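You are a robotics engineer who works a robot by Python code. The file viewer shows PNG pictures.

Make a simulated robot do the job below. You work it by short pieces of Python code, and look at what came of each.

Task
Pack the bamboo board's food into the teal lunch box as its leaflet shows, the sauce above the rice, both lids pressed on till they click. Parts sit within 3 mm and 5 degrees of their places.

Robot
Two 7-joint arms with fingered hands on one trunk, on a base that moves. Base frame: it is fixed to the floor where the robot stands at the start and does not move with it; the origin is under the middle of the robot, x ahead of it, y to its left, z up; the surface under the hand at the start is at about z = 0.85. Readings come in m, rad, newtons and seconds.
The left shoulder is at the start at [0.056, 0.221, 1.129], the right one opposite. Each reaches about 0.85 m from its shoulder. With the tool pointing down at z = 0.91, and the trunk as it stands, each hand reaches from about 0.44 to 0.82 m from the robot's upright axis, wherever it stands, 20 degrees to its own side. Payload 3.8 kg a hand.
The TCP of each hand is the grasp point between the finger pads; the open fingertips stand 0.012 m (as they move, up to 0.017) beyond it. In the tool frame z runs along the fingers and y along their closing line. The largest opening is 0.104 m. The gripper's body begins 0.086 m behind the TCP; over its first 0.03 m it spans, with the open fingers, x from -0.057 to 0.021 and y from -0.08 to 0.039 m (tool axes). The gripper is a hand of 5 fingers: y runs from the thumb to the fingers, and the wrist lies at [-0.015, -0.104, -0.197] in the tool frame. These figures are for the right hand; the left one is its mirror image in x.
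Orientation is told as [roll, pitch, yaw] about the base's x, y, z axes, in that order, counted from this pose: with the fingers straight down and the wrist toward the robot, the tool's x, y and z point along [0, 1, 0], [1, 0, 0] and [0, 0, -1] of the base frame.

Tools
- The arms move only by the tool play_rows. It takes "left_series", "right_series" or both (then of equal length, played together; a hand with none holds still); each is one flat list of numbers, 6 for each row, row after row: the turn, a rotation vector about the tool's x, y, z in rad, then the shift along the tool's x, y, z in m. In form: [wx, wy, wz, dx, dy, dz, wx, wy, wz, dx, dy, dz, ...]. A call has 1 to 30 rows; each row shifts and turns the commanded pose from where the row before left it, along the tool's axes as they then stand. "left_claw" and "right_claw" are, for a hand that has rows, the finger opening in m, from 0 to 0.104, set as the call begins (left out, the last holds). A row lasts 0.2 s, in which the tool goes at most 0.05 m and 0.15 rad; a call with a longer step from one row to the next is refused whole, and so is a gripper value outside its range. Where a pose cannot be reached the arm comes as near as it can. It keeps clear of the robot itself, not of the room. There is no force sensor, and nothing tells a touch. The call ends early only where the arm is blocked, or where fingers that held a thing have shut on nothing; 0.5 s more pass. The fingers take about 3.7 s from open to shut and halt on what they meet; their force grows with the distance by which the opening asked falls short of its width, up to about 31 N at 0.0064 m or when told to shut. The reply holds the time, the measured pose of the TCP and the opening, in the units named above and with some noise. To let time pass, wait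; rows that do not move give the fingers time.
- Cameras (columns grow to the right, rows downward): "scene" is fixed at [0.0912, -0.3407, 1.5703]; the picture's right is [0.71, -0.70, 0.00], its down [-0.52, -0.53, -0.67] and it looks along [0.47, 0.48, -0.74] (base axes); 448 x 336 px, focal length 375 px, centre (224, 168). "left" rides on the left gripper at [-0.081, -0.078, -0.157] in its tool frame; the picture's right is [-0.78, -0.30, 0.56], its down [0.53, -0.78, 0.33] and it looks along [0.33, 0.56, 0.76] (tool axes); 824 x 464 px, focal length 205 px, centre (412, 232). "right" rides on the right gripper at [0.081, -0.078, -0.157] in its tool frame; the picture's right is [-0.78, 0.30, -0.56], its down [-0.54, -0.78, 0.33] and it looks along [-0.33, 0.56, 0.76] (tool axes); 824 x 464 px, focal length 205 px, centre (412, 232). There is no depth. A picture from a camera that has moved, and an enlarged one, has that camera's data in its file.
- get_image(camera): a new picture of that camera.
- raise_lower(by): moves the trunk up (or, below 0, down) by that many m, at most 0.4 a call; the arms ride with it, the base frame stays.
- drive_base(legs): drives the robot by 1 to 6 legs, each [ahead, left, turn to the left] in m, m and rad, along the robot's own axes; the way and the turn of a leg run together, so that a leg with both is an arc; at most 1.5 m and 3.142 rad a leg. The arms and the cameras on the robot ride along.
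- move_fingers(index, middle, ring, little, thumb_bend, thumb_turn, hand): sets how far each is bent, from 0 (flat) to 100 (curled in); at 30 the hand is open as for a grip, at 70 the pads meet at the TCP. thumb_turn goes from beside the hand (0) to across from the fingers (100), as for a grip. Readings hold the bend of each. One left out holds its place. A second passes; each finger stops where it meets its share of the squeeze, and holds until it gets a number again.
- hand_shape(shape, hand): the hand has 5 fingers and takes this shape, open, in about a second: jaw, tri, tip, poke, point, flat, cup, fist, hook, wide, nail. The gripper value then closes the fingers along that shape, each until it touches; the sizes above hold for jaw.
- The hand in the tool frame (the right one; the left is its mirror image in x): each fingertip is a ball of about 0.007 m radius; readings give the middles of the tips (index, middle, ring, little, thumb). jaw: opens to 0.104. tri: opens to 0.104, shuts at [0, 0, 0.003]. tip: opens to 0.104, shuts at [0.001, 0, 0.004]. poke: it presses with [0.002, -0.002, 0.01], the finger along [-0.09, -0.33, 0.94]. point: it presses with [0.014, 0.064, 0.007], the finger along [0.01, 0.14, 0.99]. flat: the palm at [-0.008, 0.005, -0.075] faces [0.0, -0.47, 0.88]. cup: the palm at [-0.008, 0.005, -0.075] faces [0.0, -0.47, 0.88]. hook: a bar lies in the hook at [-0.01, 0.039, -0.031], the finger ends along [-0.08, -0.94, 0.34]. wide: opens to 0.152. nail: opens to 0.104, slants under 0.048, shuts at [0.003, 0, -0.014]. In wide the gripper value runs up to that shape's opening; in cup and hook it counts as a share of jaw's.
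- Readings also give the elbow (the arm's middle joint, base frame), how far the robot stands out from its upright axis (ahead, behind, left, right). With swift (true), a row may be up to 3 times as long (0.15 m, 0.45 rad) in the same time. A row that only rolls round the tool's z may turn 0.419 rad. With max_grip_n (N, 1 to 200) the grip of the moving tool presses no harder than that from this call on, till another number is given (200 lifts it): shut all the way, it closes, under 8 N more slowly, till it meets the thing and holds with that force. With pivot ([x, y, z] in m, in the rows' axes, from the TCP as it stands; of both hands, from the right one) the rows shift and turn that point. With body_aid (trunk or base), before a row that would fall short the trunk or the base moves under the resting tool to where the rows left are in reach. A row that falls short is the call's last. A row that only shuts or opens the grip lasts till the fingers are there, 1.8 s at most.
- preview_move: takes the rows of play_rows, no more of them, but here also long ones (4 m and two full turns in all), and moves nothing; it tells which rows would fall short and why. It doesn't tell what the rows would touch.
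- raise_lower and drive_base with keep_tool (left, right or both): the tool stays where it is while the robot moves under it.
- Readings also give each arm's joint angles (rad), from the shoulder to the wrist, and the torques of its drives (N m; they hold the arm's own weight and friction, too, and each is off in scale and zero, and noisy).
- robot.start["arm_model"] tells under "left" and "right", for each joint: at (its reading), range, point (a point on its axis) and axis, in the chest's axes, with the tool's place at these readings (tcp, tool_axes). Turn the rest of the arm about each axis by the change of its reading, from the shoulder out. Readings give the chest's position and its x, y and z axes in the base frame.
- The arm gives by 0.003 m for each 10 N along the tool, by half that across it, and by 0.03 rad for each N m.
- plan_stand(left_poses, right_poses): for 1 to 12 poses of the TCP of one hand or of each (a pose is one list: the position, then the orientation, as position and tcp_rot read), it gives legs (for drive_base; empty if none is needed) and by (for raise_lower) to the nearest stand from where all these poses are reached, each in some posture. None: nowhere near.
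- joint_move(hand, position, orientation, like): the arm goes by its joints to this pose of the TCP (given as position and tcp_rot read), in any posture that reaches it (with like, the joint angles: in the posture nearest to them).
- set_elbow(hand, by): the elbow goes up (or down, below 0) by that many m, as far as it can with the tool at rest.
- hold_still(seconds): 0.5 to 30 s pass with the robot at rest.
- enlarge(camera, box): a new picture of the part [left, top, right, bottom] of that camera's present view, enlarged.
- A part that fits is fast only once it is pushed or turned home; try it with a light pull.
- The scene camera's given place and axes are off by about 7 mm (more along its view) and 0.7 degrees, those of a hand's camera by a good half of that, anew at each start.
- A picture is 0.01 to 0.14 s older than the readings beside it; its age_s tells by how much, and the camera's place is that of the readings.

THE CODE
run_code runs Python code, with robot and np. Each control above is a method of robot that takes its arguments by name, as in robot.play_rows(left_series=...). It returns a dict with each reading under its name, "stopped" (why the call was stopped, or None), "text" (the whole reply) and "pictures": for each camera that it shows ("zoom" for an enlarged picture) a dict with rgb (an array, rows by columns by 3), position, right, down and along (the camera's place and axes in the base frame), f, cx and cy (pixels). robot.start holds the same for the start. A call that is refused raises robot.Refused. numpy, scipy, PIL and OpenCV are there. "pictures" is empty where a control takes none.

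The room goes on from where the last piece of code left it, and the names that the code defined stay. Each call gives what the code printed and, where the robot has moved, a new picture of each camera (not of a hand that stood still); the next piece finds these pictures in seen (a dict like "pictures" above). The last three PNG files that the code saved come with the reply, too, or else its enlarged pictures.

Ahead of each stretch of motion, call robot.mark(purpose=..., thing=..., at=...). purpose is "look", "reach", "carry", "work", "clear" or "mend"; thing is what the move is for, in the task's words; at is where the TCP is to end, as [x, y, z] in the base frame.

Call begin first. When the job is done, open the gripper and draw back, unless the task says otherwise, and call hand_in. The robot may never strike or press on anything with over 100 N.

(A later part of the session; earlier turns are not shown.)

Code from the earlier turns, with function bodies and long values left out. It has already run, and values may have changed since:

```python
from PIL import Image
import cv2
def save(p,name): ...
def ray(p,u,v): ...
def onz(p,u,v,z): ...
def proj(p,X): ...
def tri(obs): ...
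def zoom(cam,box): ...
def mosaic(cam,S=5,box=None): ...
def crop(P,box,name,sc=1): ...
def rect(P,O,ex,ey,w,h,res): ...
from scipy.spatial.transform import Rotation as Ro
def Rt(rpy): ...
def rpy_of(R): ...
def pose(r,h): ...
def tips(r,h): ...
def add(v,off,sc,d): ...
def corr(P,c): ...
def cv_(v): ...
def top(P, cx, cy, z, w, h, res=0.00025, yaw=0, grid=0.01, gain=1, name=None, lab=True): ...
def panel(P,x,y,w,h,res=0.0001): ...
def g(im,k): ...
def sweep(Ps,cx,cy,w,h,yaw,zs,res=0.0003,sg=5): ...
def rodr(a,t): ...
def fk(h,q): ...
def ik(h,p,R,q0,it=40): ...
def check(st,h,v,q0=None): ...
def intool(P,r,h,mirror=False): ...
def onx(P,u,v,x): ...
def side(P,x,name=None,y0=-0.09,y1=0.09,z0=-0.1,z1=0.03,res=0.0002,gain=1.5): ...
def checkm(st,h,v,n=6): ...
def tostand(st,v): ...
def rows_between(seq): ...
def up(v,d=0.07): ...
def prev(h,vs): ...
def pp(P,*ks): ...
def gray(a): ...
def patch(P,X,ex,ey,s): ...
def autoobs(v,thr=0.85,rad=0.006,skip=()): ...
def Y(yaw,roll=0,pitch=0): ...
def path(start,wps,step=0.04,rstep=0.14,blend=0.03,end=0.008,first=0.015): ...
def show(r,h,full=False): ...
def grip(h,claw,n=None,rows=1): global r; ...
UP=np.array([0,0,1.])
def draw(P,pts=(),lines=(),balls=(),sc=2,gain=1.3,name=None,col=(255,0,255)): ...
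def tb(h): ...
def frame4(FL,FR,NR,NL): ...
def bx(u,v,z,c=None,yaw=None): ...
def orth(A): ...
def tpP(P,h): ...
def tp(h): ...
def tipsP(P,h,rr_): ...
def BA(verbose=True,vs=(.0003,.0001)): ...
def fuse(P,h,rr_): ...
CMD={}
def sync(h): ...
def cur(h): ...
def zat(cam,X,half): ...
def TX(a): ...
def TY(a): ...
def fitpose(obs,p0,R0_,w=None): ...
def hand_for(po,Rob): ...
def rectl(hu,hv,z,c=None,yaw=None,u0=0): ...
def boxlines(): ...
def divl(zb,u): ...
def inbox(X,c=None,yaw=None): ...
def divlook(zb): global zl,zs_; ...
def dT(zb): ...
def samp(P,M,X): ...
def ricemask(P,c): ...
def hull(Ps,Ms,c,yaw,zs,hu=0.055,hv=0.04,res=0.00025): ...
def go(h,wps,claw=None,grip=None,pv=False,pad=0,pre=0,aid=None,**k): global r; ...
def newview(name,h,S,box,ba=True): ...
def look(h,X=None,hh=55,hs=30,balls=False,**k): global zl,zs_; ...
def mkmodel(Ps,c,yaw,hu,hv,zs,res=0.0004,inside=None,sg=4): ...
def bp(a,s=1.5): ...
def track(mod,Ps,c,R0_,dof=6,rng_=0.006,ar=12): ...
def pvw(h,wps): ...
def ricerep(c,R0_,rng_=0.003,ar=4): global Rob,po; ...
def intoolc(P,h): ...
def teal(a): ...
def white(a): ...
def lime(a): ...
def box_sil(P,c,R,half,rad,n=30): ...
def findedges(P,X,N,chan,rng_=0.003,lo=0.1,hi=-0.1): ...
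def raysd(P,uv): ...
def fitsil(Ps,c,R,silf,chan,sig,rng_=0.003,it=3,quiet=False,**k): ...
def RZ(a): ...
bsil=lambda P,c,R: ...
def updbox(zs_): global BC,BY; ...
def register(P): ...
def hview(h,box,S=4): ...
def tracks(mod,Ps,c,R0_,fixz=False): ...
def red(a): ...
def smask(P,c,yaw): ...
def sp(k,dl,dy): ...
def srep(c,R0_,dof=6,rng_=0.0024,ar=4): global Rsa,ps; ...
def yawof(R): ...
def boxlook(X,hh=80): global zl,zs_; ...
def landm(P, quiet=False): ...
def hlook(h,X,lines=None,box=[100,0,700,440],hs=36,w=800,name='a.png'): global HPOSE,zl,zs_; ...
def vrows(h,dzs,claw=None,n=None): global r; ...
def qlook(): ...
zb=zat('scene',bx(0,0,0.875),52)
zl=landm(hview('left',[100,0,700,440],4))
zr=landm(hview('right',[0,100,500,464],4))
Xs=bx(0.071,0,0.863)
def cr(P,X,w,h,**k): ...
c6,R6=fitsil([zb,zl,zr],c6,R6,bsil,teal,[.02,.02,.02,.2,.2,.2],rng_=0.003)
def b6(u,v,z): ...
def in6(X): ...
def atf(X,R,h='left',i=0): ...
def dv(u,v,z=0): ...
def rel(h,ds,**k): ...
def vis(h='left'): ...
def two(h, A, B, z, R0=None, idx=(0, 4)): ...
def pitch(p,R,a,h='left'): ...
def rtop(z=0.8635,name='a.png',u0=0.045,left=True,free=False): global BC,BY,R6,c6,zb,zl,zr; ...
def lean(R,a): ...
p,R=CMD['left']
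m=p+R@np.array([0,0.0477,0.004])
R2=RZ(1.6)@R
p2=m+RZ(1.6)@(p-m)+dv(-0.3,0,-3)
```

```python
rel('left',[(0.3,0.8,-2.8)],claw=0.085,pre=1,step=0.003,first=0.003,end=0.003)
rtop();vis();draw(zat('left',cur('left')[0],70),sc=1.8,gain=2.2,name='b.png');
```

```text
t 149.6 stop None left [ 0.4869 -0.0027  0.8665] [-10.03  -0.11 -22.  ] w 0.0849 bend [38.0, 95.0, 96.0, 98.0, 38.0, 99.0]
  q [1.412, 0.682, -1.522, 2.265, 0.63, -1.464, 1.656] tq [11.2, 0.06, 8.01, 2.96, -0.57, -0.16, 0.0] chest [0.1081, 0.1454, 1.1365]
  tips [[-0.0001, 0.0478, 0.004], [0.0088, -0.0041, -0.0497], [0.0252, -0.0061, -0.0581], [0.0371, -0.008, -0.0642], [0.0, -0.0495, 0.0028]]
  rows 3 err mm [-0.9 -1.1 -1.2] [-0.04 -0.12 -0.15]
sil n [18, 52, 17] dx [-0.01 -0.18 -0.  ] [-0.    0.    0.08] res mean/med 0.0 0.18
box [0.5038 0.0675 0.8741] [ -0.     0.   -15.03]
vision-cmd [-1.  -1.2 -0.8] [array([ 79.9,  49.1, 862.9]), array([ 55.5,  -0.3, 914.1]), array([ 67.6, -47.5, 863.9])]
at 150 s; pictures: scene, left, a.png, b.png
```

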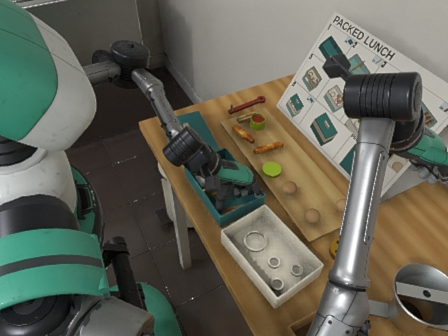

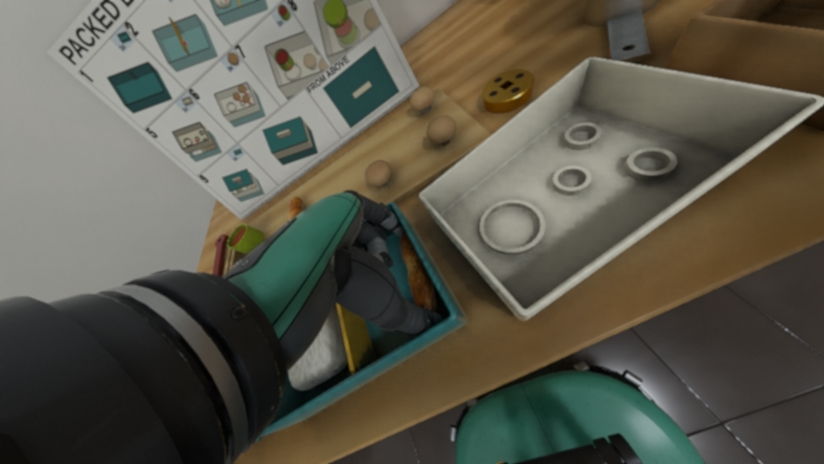

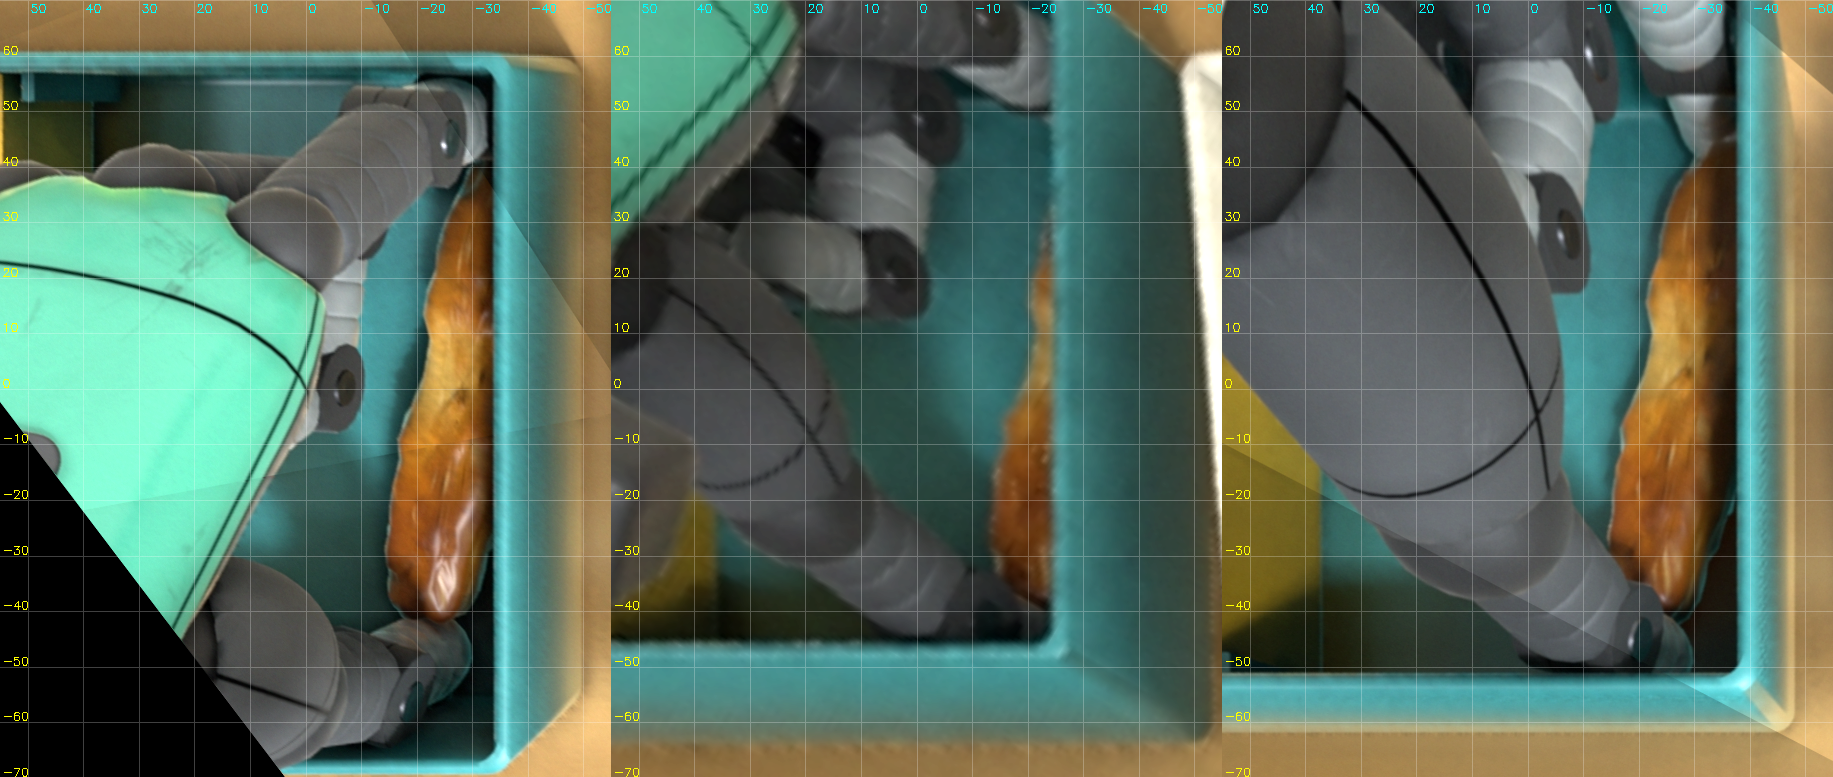

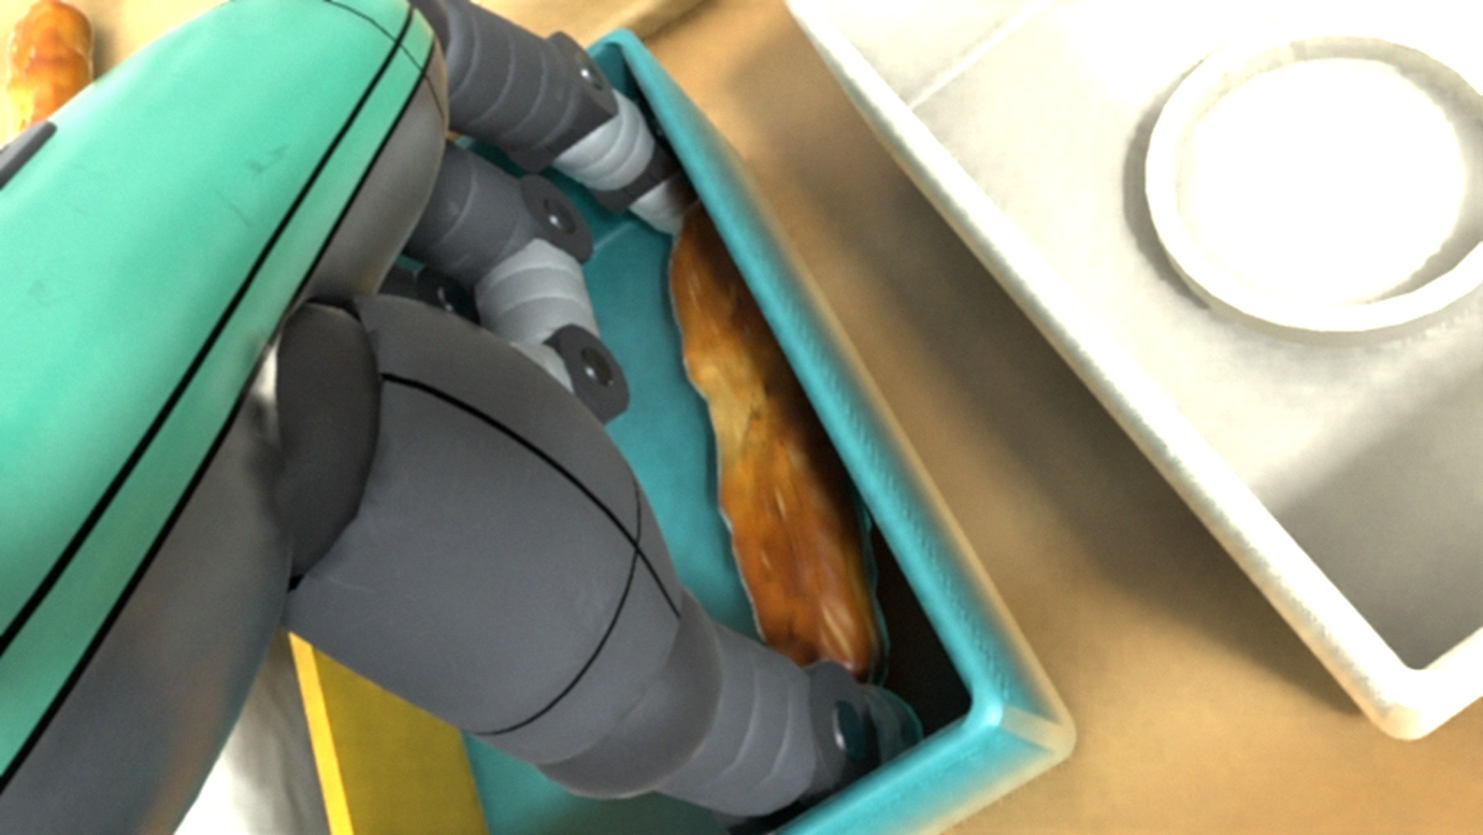

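```python
grip('left',0.070,2)
p,R=CMD['left'];m=p+R@np.array([0,-0.0008,0.0035])
p2=m+RZ(7.2)@(p-m)+dv(-2.8,0,6)
robot.mark(purpose='mend',thing='sausage',at=p2.tolist())
go('left',[(p+dv(-0.5,0,4),R),(p2,RZ(7.2)@R)],step=0.004,first=0.003,end=0.003,blend=0.001,rstep=0.05)
rtop(z=0.8695);vis();draw(zat('left',cur('left')[0],70),sc=1.8,gain=2.2,name='b.png');
```

```text
t 150.6 stop None left [ 0.487  -0.0028  0.8662] [-10.03   0.   -22.  ] w 0.0794 bend [40.0, 95.0, 97.0, 98.0, 39.0, 99.0]
  q [1.41, 0.682, -1.522, 2.264, 0.63, -1.464, 1.656] tq [12.0, 0.2, 8.7, 3.48, -0.85, -0.09, 0.0] chest [0.1081, 0.1453, 1.1365]
  tips [[-0.0002, 0.0465, 0.0037], [0.0088, -0.0041, -0.0497], [0.0255, -0.0066, -0.0575], [0.0352, -0.008, -0.0637], [0.0016, -0.0495, 0.0028]]
t 151.6 stop None left [ 0.488  -0.002   0.8711] [-10.08   0.06 -14.95] w 0.0818 bend [40.0, 96.0, 97.0, 98.0, 37.0, 98.0]
  q [1.426, 0.644, -1.52, 2.262, 0.632, -1.569, 1.775] tq [11.72, -0.2, 8.77, 2.55, -0.95, -0.28, 0.14] chest [0.1083, 0.1451, 1.1361]
  tips [[-0.0002, 0.0465, 0.0037], [0.009, -0.0039, -0.0509], [0.025, -0.0062, -0.0586], [0.0359, -0.0081, -0.0643], [-0.0006, -0.0488, 0.0032]]
  rows 4 err mm [ 0.1 -1.9 -2. ] [-0.06  0.03 -0.23]
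sil n [21, 51, 18] dx [ 0.18 -0.04 -0.  ] [-0.    0.    1.31] res mean/med 0.12 0.25
box [0.504  0.0674 0.8741] [ -0.     0.   -13.72]
vision-cmd [ 0.6 -2.5 -1.4] [array([ 73.1,  48.2, 868.6]), array([ 53.3,  -1.8, 920.7]), array([ 71.3, -47.1, 869.1])]
at 152 s; pictures: scene, left, a.png, b.png
```

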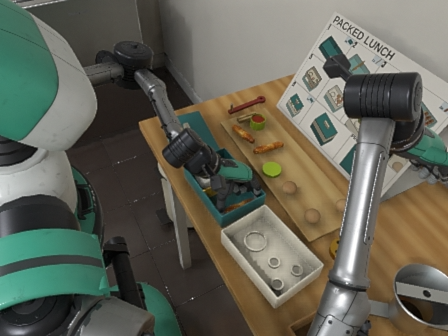

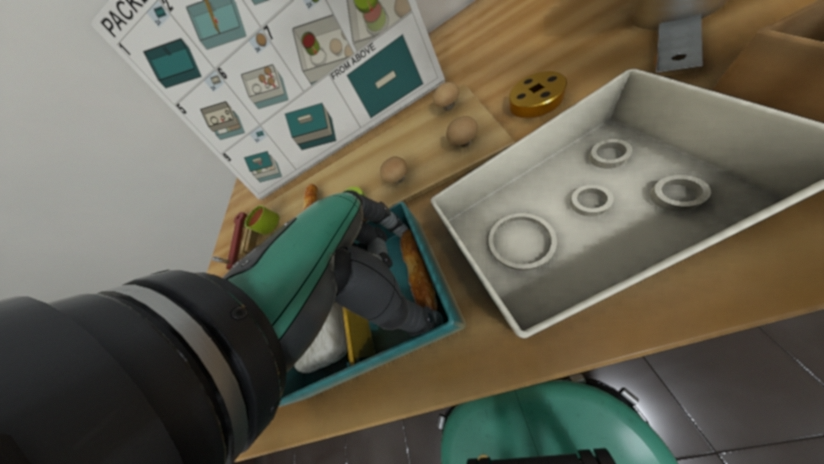

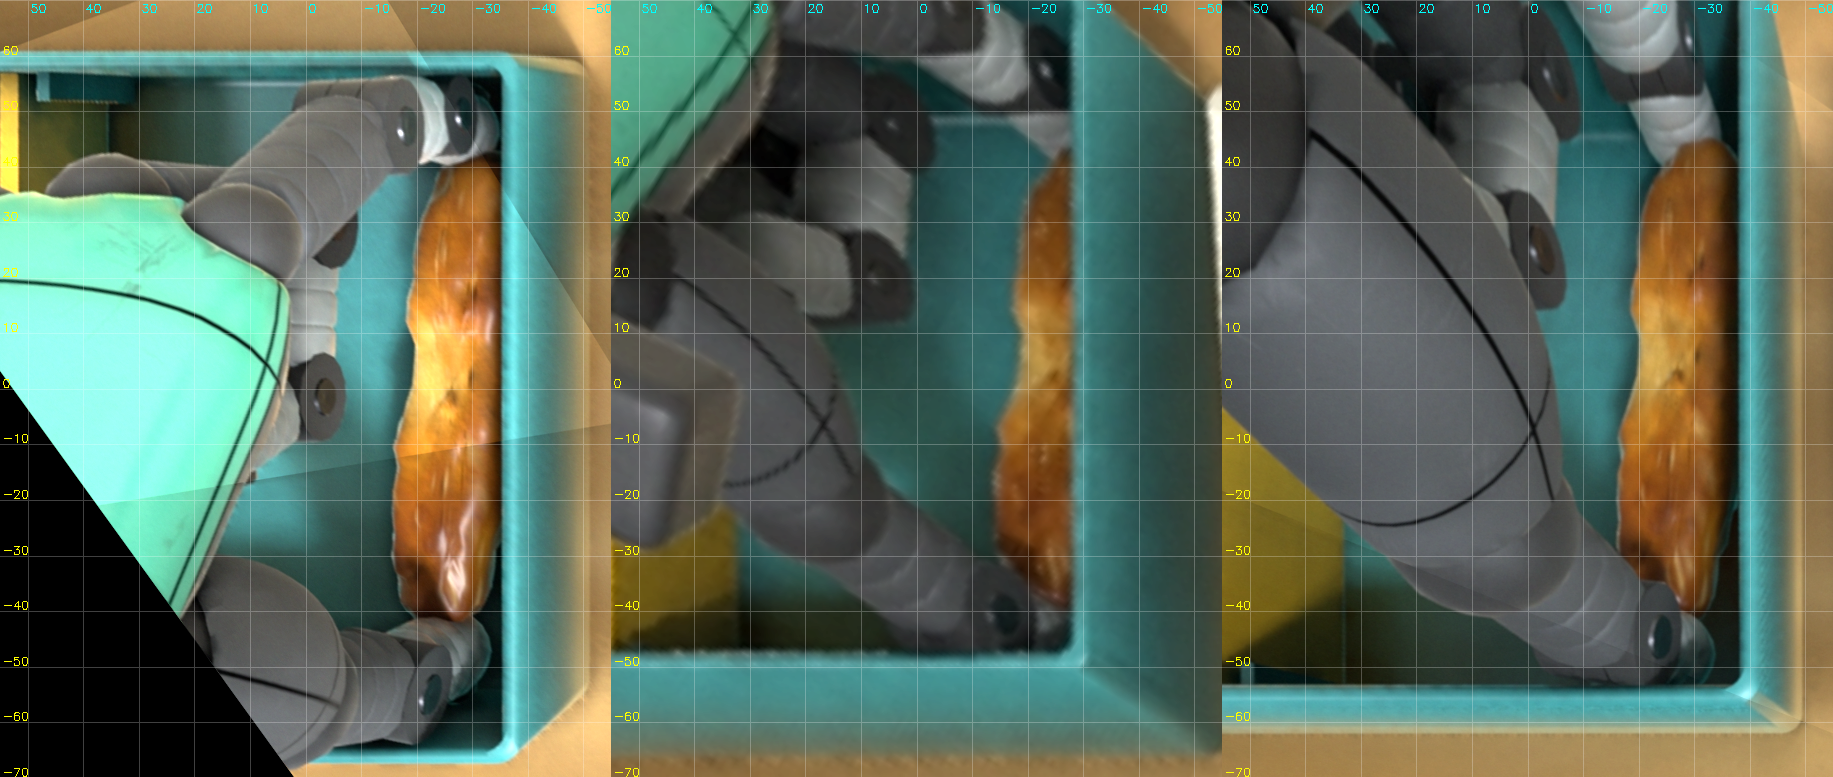

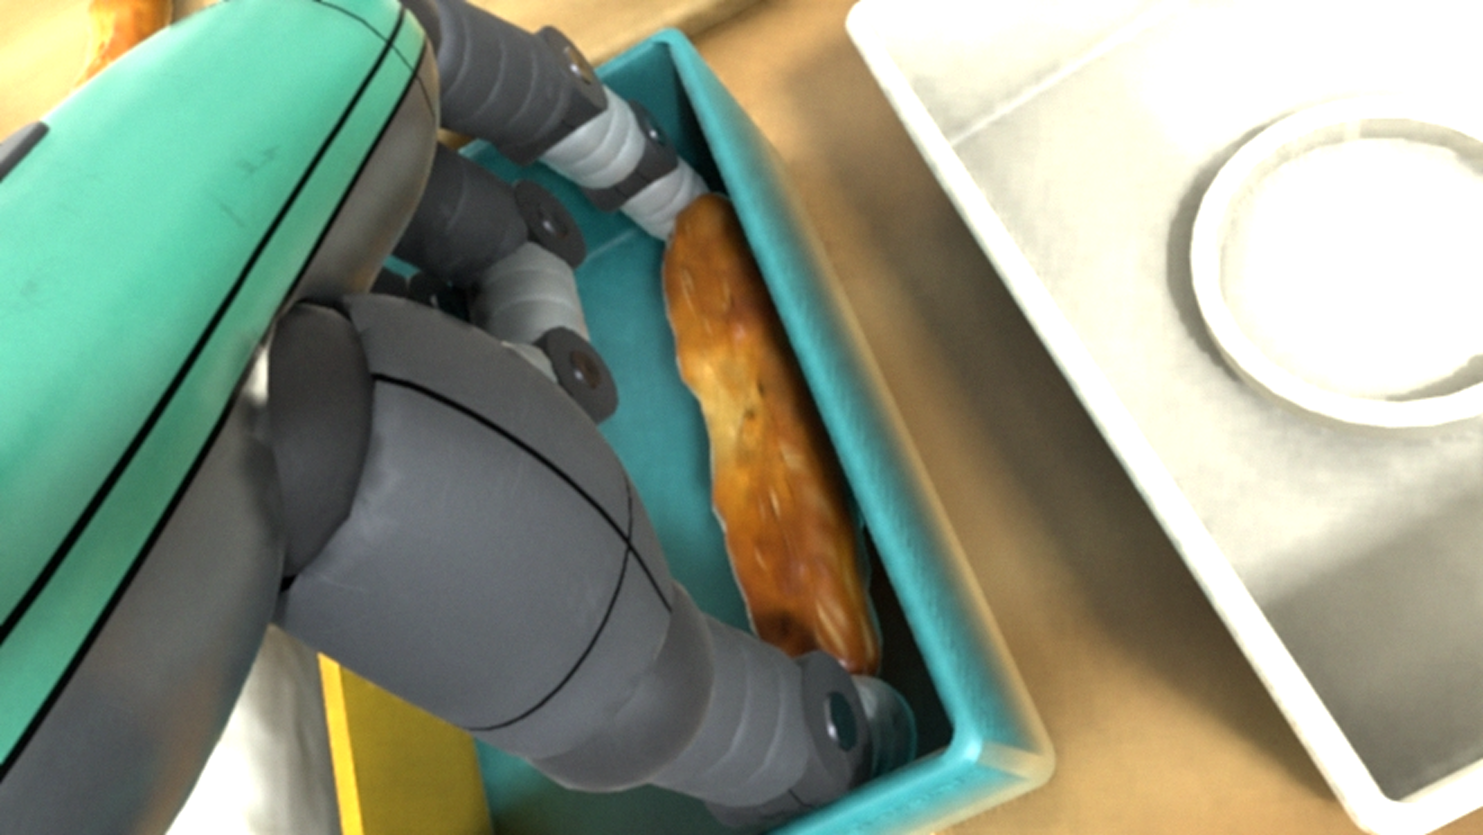

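```python
c7,R7=fitsil([zb,zl,zr],c6,R6,bsil,teal,[.02,.02,.02,.2,.2,.2],rng_=0.003);print(c7,Ro.from_matrix(R7).as_euler('xyz',degrees=True))
Ls=[rectl(.087,.057,0.8955),rectl(.09,.06,0.8515)]
Image.fromarray(np.hstack([cr(zl,Xs,650,900,gain=1.3,lines=Ls),cv2.resize(draw(zb,lines=Ls,sc=3),(1200,900))])).save('a.png')
```

```text
sil n [30, 20, 53] dx [ 0.02 -0.33 -0.51] [-0.66  0.26 -0.19] res mean/med 0.18 0.2
[0.5041 0.0671 0.8735] [ -0.7064   0.0932 -13.9039]
at 152 s; pictures: a.png
```

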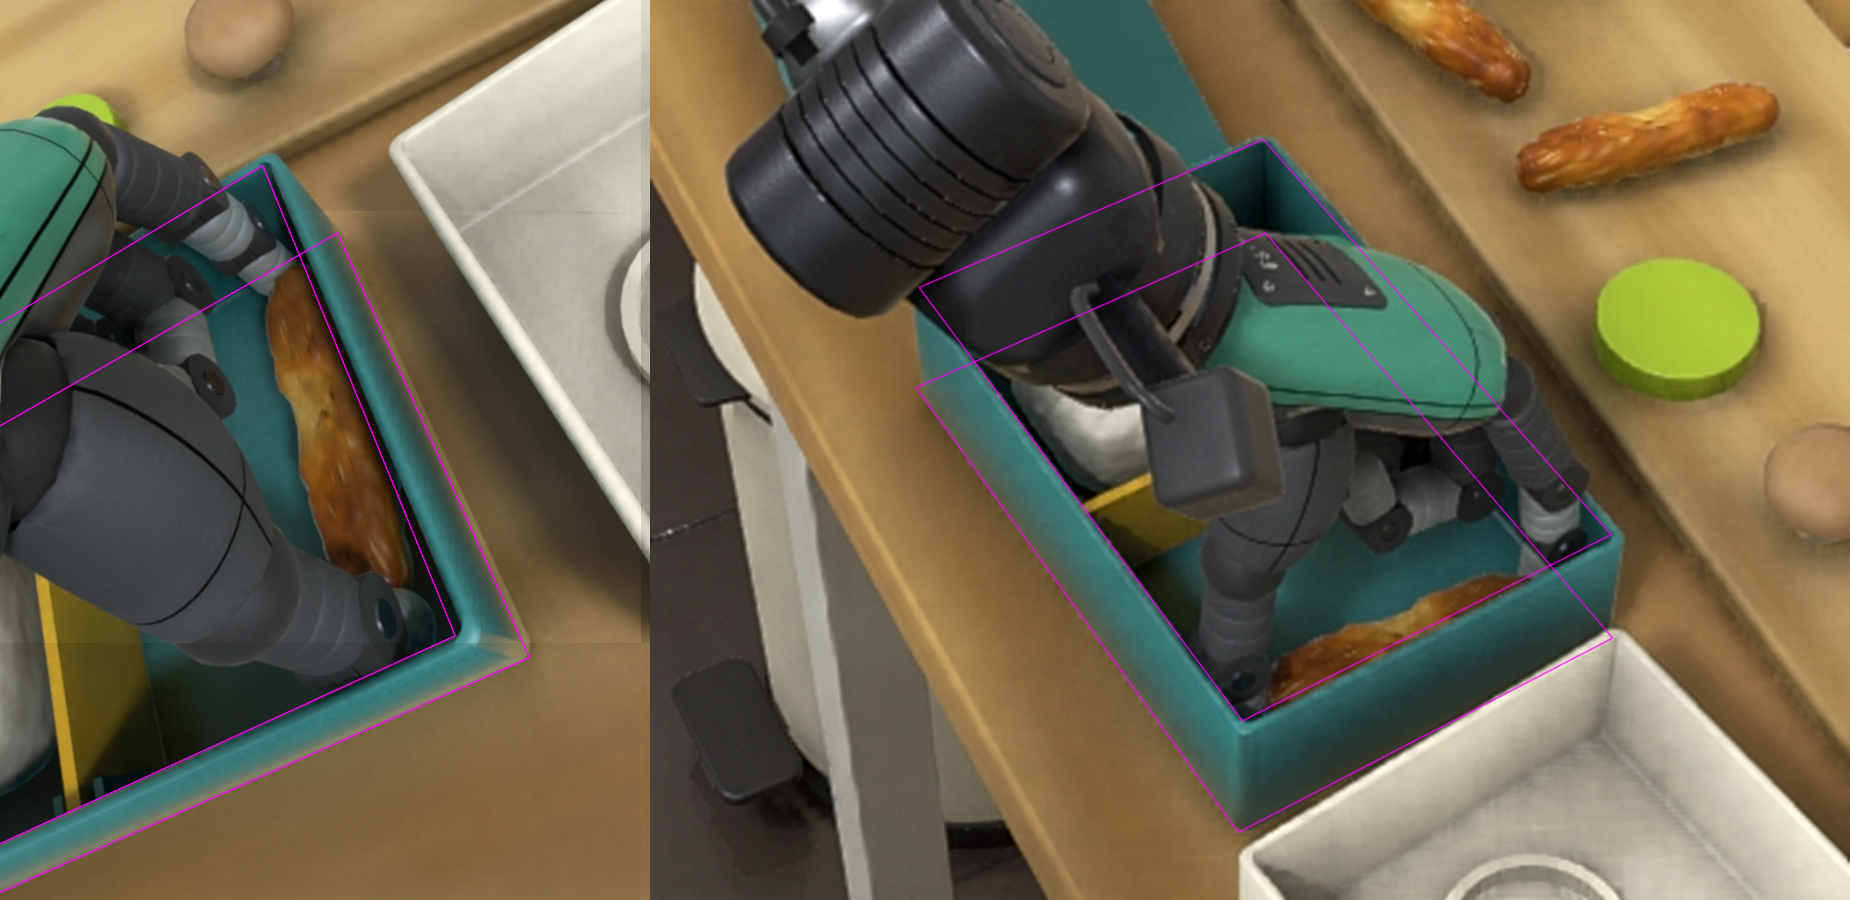

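```python
p,R=CMD['left'];m=p+R@np.array([0,-0.0008,0.0035])
p2=m+RZ(1.6)@(p-m)+dv(0,0,1.5)
go('left',[(p2,RZ(1.6)@R)])
robot.mark(purpose='clear',thing='sausage',at=(p2+UP*0.04).tolist())
grip('left',0.086,3)
rtop();vis();draw(zat('left',cur('left')[0],70),sc=1.8,gain=2.2,name='b.png');
```

```text
t 152.1 stop None left [ 0.4887 -0.0026  0.873 ] [-10.14   0.11 -13.46] w 0.0819 bend [40.0, 96.0, 97.0, 98.0, 37.0, 98.0]
  q [1.424, 0.634, -1.515, 2.258, 0.634, -1.595, 1.796] tq [12.43, 0.01, 9.03, 2.15, -0.87, -0.28, 0.11] chest [0.1083, 0.1452, 1.1361]
  tips [[-0.0002, 0.0465, 0.0037], [0.009, -0.0039, -0.0509], [0.025, -0.0062, -0.0586], [0.0359, -0.0081, -0.0643], [-0.0009, -0.0485, 0.0028]]
  rows 1 err mm [ 0.9 -2.3 -1.3] [-0.14  0.05 -0.28]
t 153.3 stop None left [ 0.4887 -0.0026  0.873 ] [-10.14   0.11 -13.46] w 0.0867 bend [38.0, 96.0, 97.0, 98.0, 36.0, 98.0]
  q [1.424, 0.632, -1.515, 2.258, 0.634, -1.595, 1.796] tq [12.1, 0.63, 9.3, 3.23, -0.93, -0.07, 0.01] chest [0.1084, 0.1453, 1.1361]
  tips [[-0.0003, 0.0473, 0.0041], [0.009, -0.0039, -0.0509], [0.025, -0.0062, -0.0586], [0.0359, -0.0081, -0.0643], [-0.0002, -0.0502, 0.0041]]
sil n [23, 51, 16] dx [ 0.14  0.03 -0.  ] [-0.    0.    0.13] res mean/med 0.05 0.16
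box [0.5042 0.0675 0.8741] [ -0.     0.   -13.59]
vision-cmd [ 0.9 -2.3 -1.2] [array([ 71.9,  49. , 869.8]), array([ 53.3,  -2.3, 922.3]), array([ 72.1, -48.5, 869.8])]
at 153 s; pictures: scene, left, a.png, b.png
```

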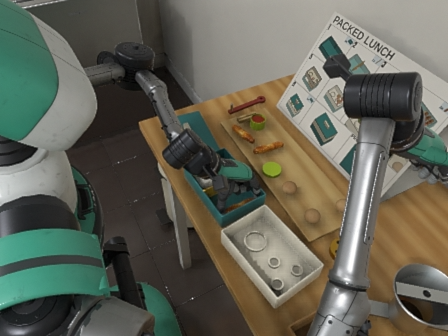

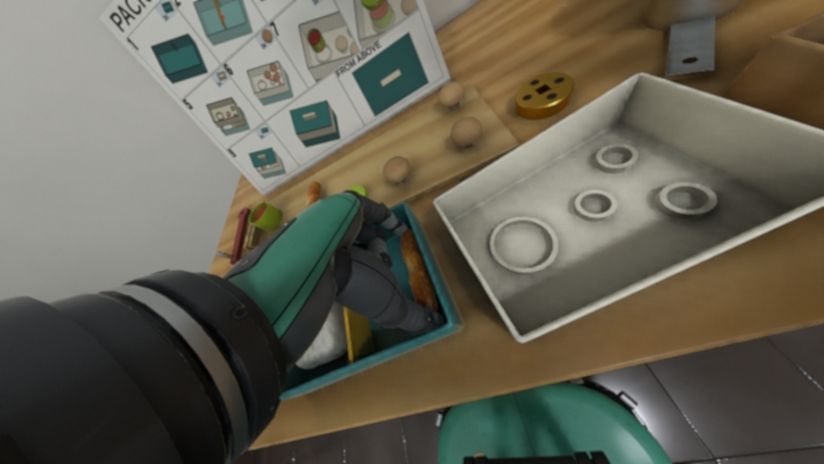

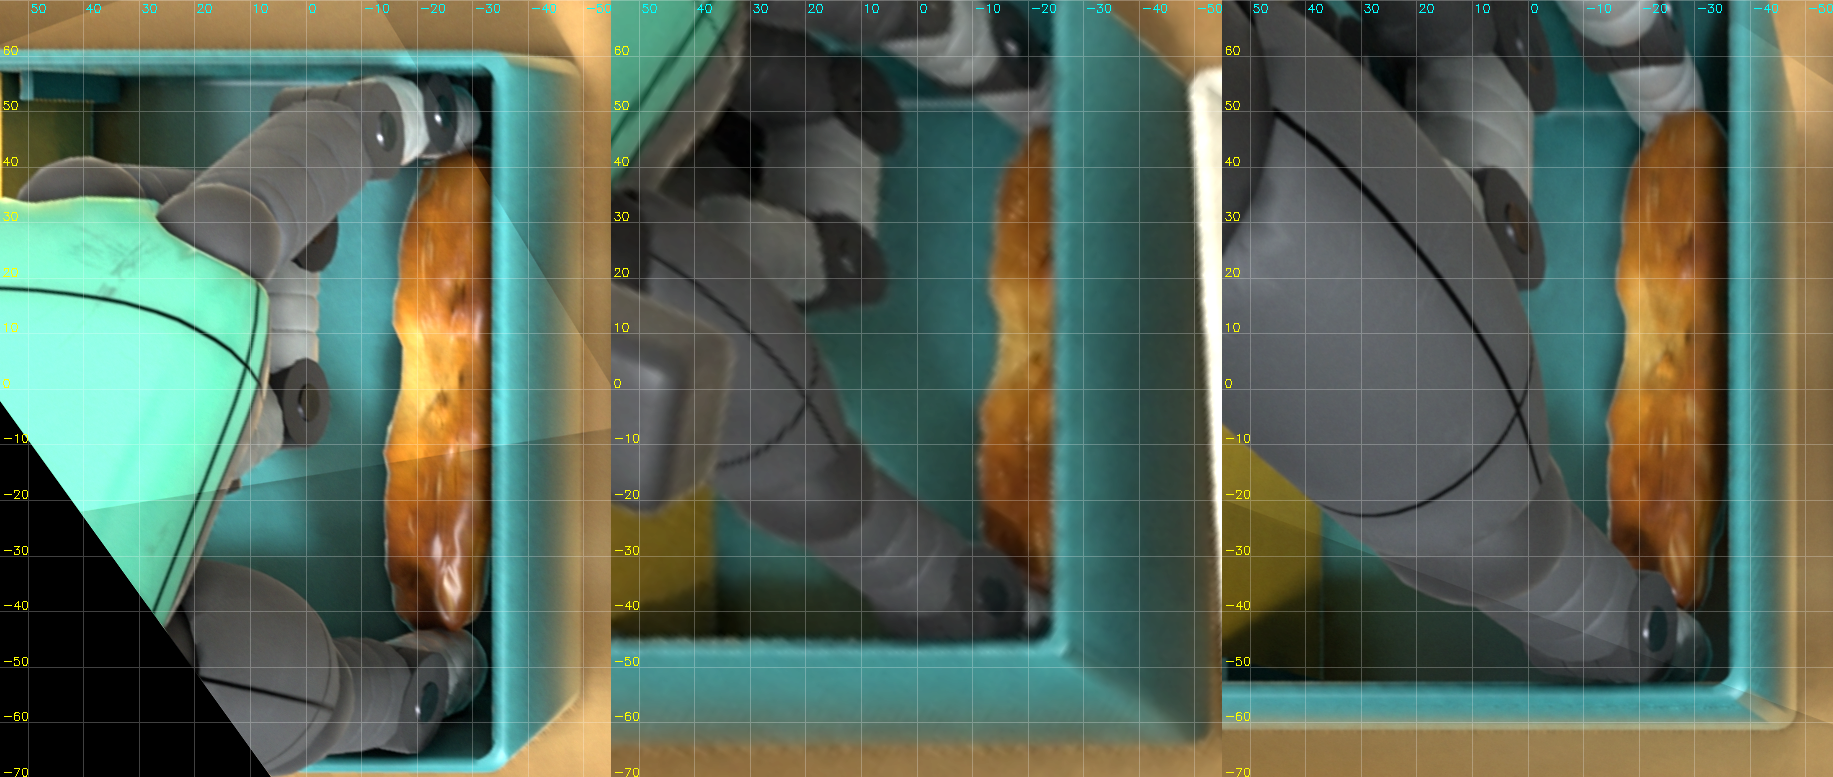

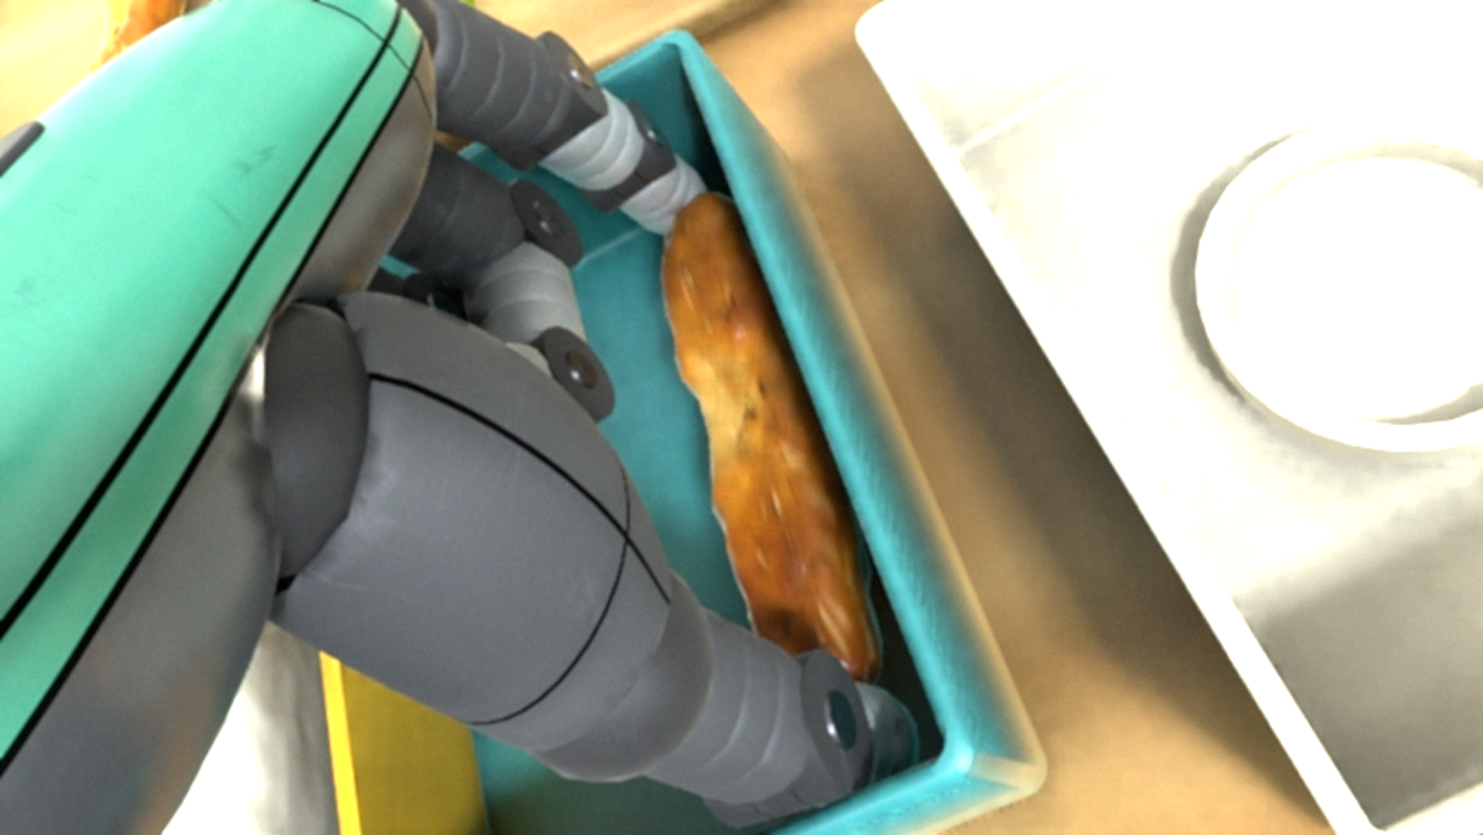

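```python
grip('left',0.091,3,rows=2)
rtop();vis();draw(zat('left',cur('left')[0],70),sc=1.8,gain=2.2,name='b.png');
```

```text
t 154.2 stop None left [ 0.4887 -0.0026  0.873 ] [-10.14   0.11 -13.46] w 0.0934 bend [37.0, 96.0, 97.0, 98.0, 32.0, 98.0]
  q [1.424, 0.632, -1.515, 2.258, 0.632, -1.597, 1.796] tq [12.62, 0.46, 9.17, 2.66, -0.74, 0.03, -0.01] chest [0.1084, 0.1453, 1.1361]
  tips [[-0.0001, 0.0479, 0.0048], [0.009, -0.0039, -0.0509], [0.025, -0.0062, -0.0586], [0.0359, -0.0081, -0.0643], [-0.0001, -0.0508, 0.0034]]
sil n [19, 51, 14] dx [ 0.03 -0.07  0.  ] [-0.    0.   -0.01] res mean/med 0.03 0.11
box [0.5042 0.0674 0.8741] [ -0.    0.  -13.6]
vision-cmd [ 0.8 -2.2 -1.1] [array([ 71.7,  49.5, 869.3]), array([ 53.1,  -2.4, 922.5]), array([ 71.7, -49.2, 870.6])]
at 154 s; pictures: scene, left, a.png, b.png
```

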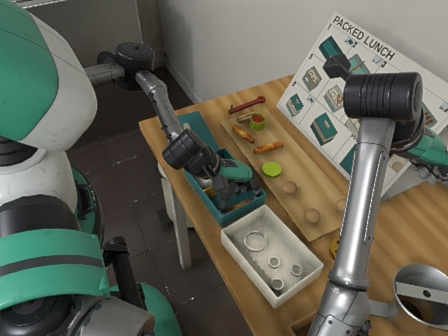

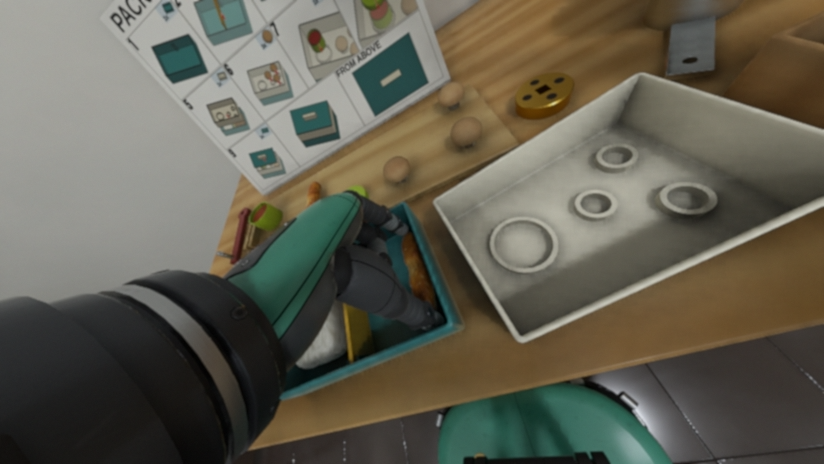

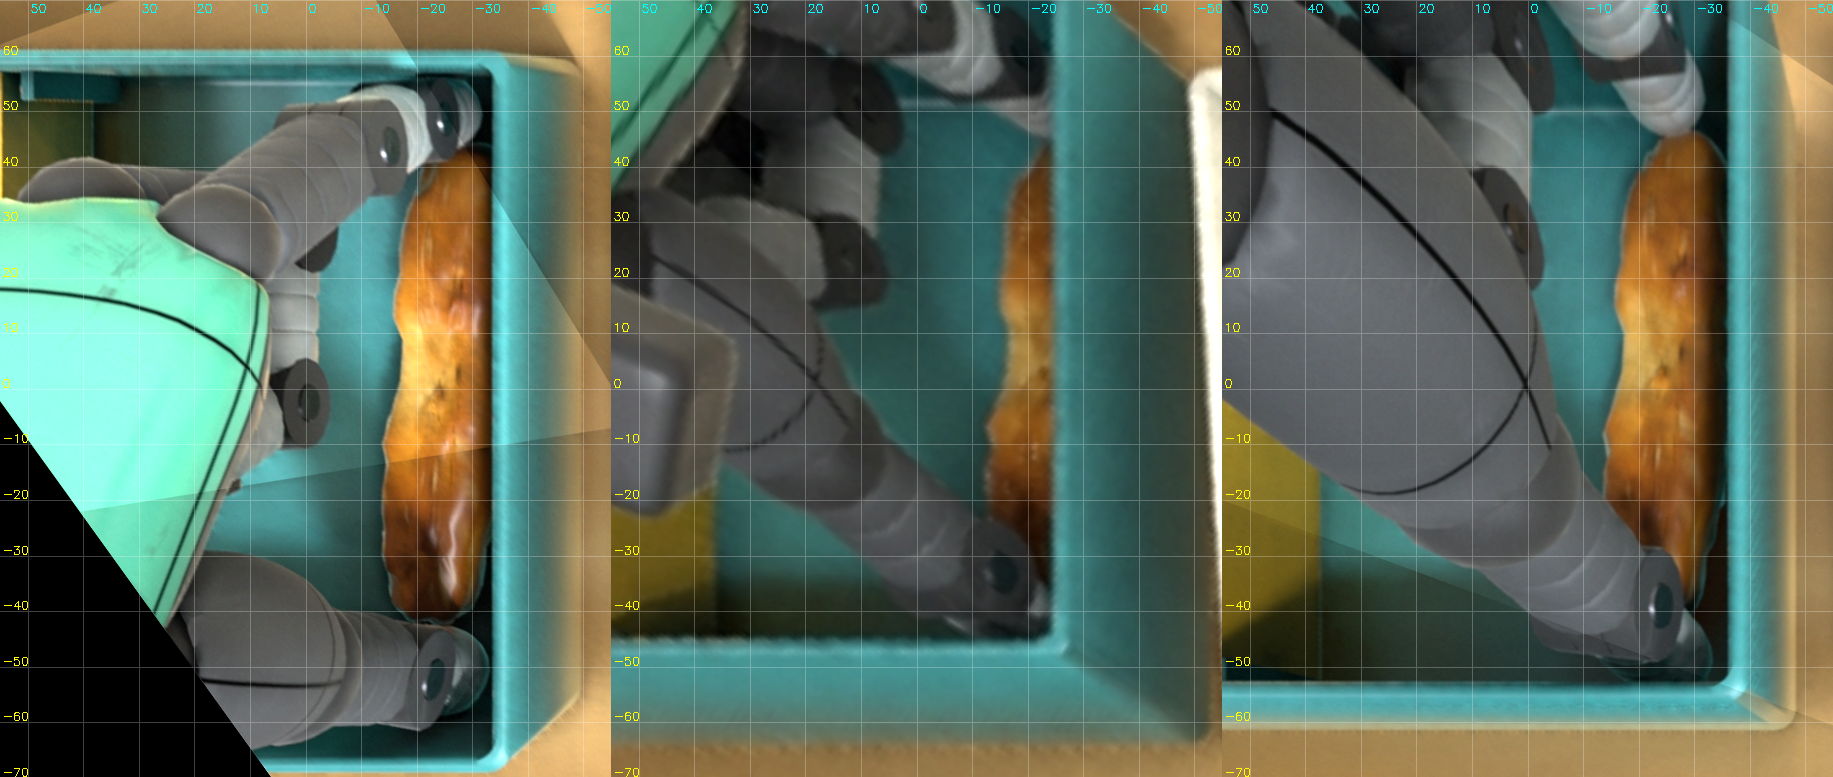

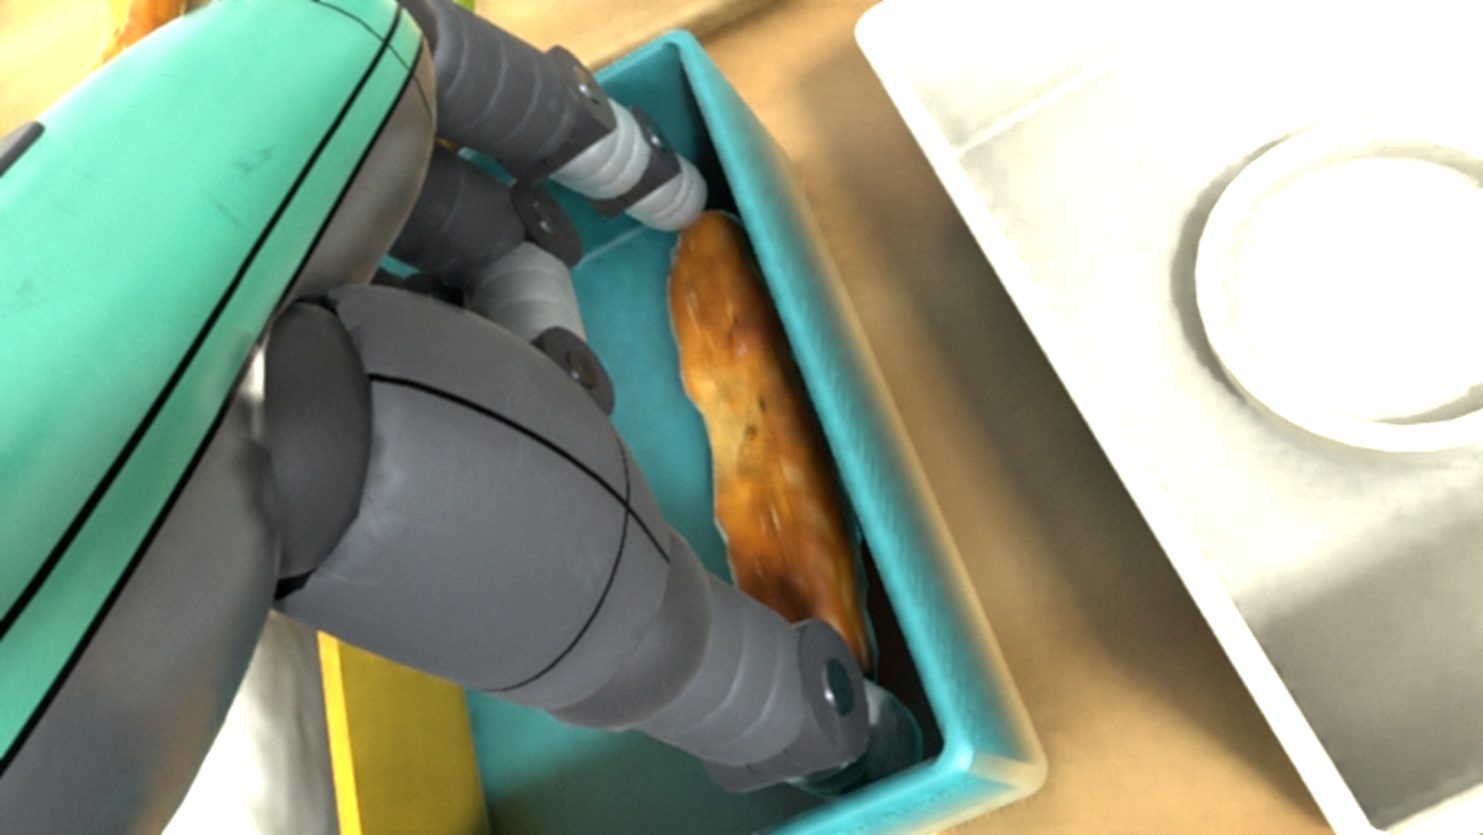

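```python
rel('left',[(0,0.3,10)],claw=0.080,grip=10,pre=2,step=0.005,first=0.004,end=0.005)
rtop(free=True);vis();
```

```text
t 155.9 stop stopped in row 5 (left hand): the held thing left the tool; the commanded pose is now the measured one left [ 0.4883 -0.0005  0.8823] [-10.14   0.11 -13.46] w 0.0816 bend [39.0, 93.0, 96.0, 97.0, 38.0, 99.0]
  q [1.435, 0.634, -1.494, 2.267, 0.656, -1.611, 1.789] tq [11.99, 0.41, 8.62, 2.7, -0.83, -0.21, 0.11] chest [0.1083, 0.1453, 1.1361]
  tips [[0.0007, 0.0462, 0.0037], [0.009, -0.0041, -0.0484], [0.025, -0.0076, -0.0568], [0.037, -0.0083, -0.0636], [-0.0013, -0.047, 0.0034]]
  rows 5 err mm [-0.4 -0.9 -2.2] [-0.08  0.1  -0.32]
sil n [24, 53, 22] dx [-0.05 -0.3  -0.3 ] [-0.63  0.24 -0.2 ] res mean/med 0.17 0.13
box [0.5042 0.0671 0.8738] [ -0.67   0.09 -13.8 ]
vision-cmd [ 0.7 -0.4 -0.7] [array([ 69.8,  47.6, 879.4]), array([ 52.8,  -2.8, 929.2]), array([ 72.3, -45.6, 880. ])]
at 156 s; pictures: scene, left, a.png
```

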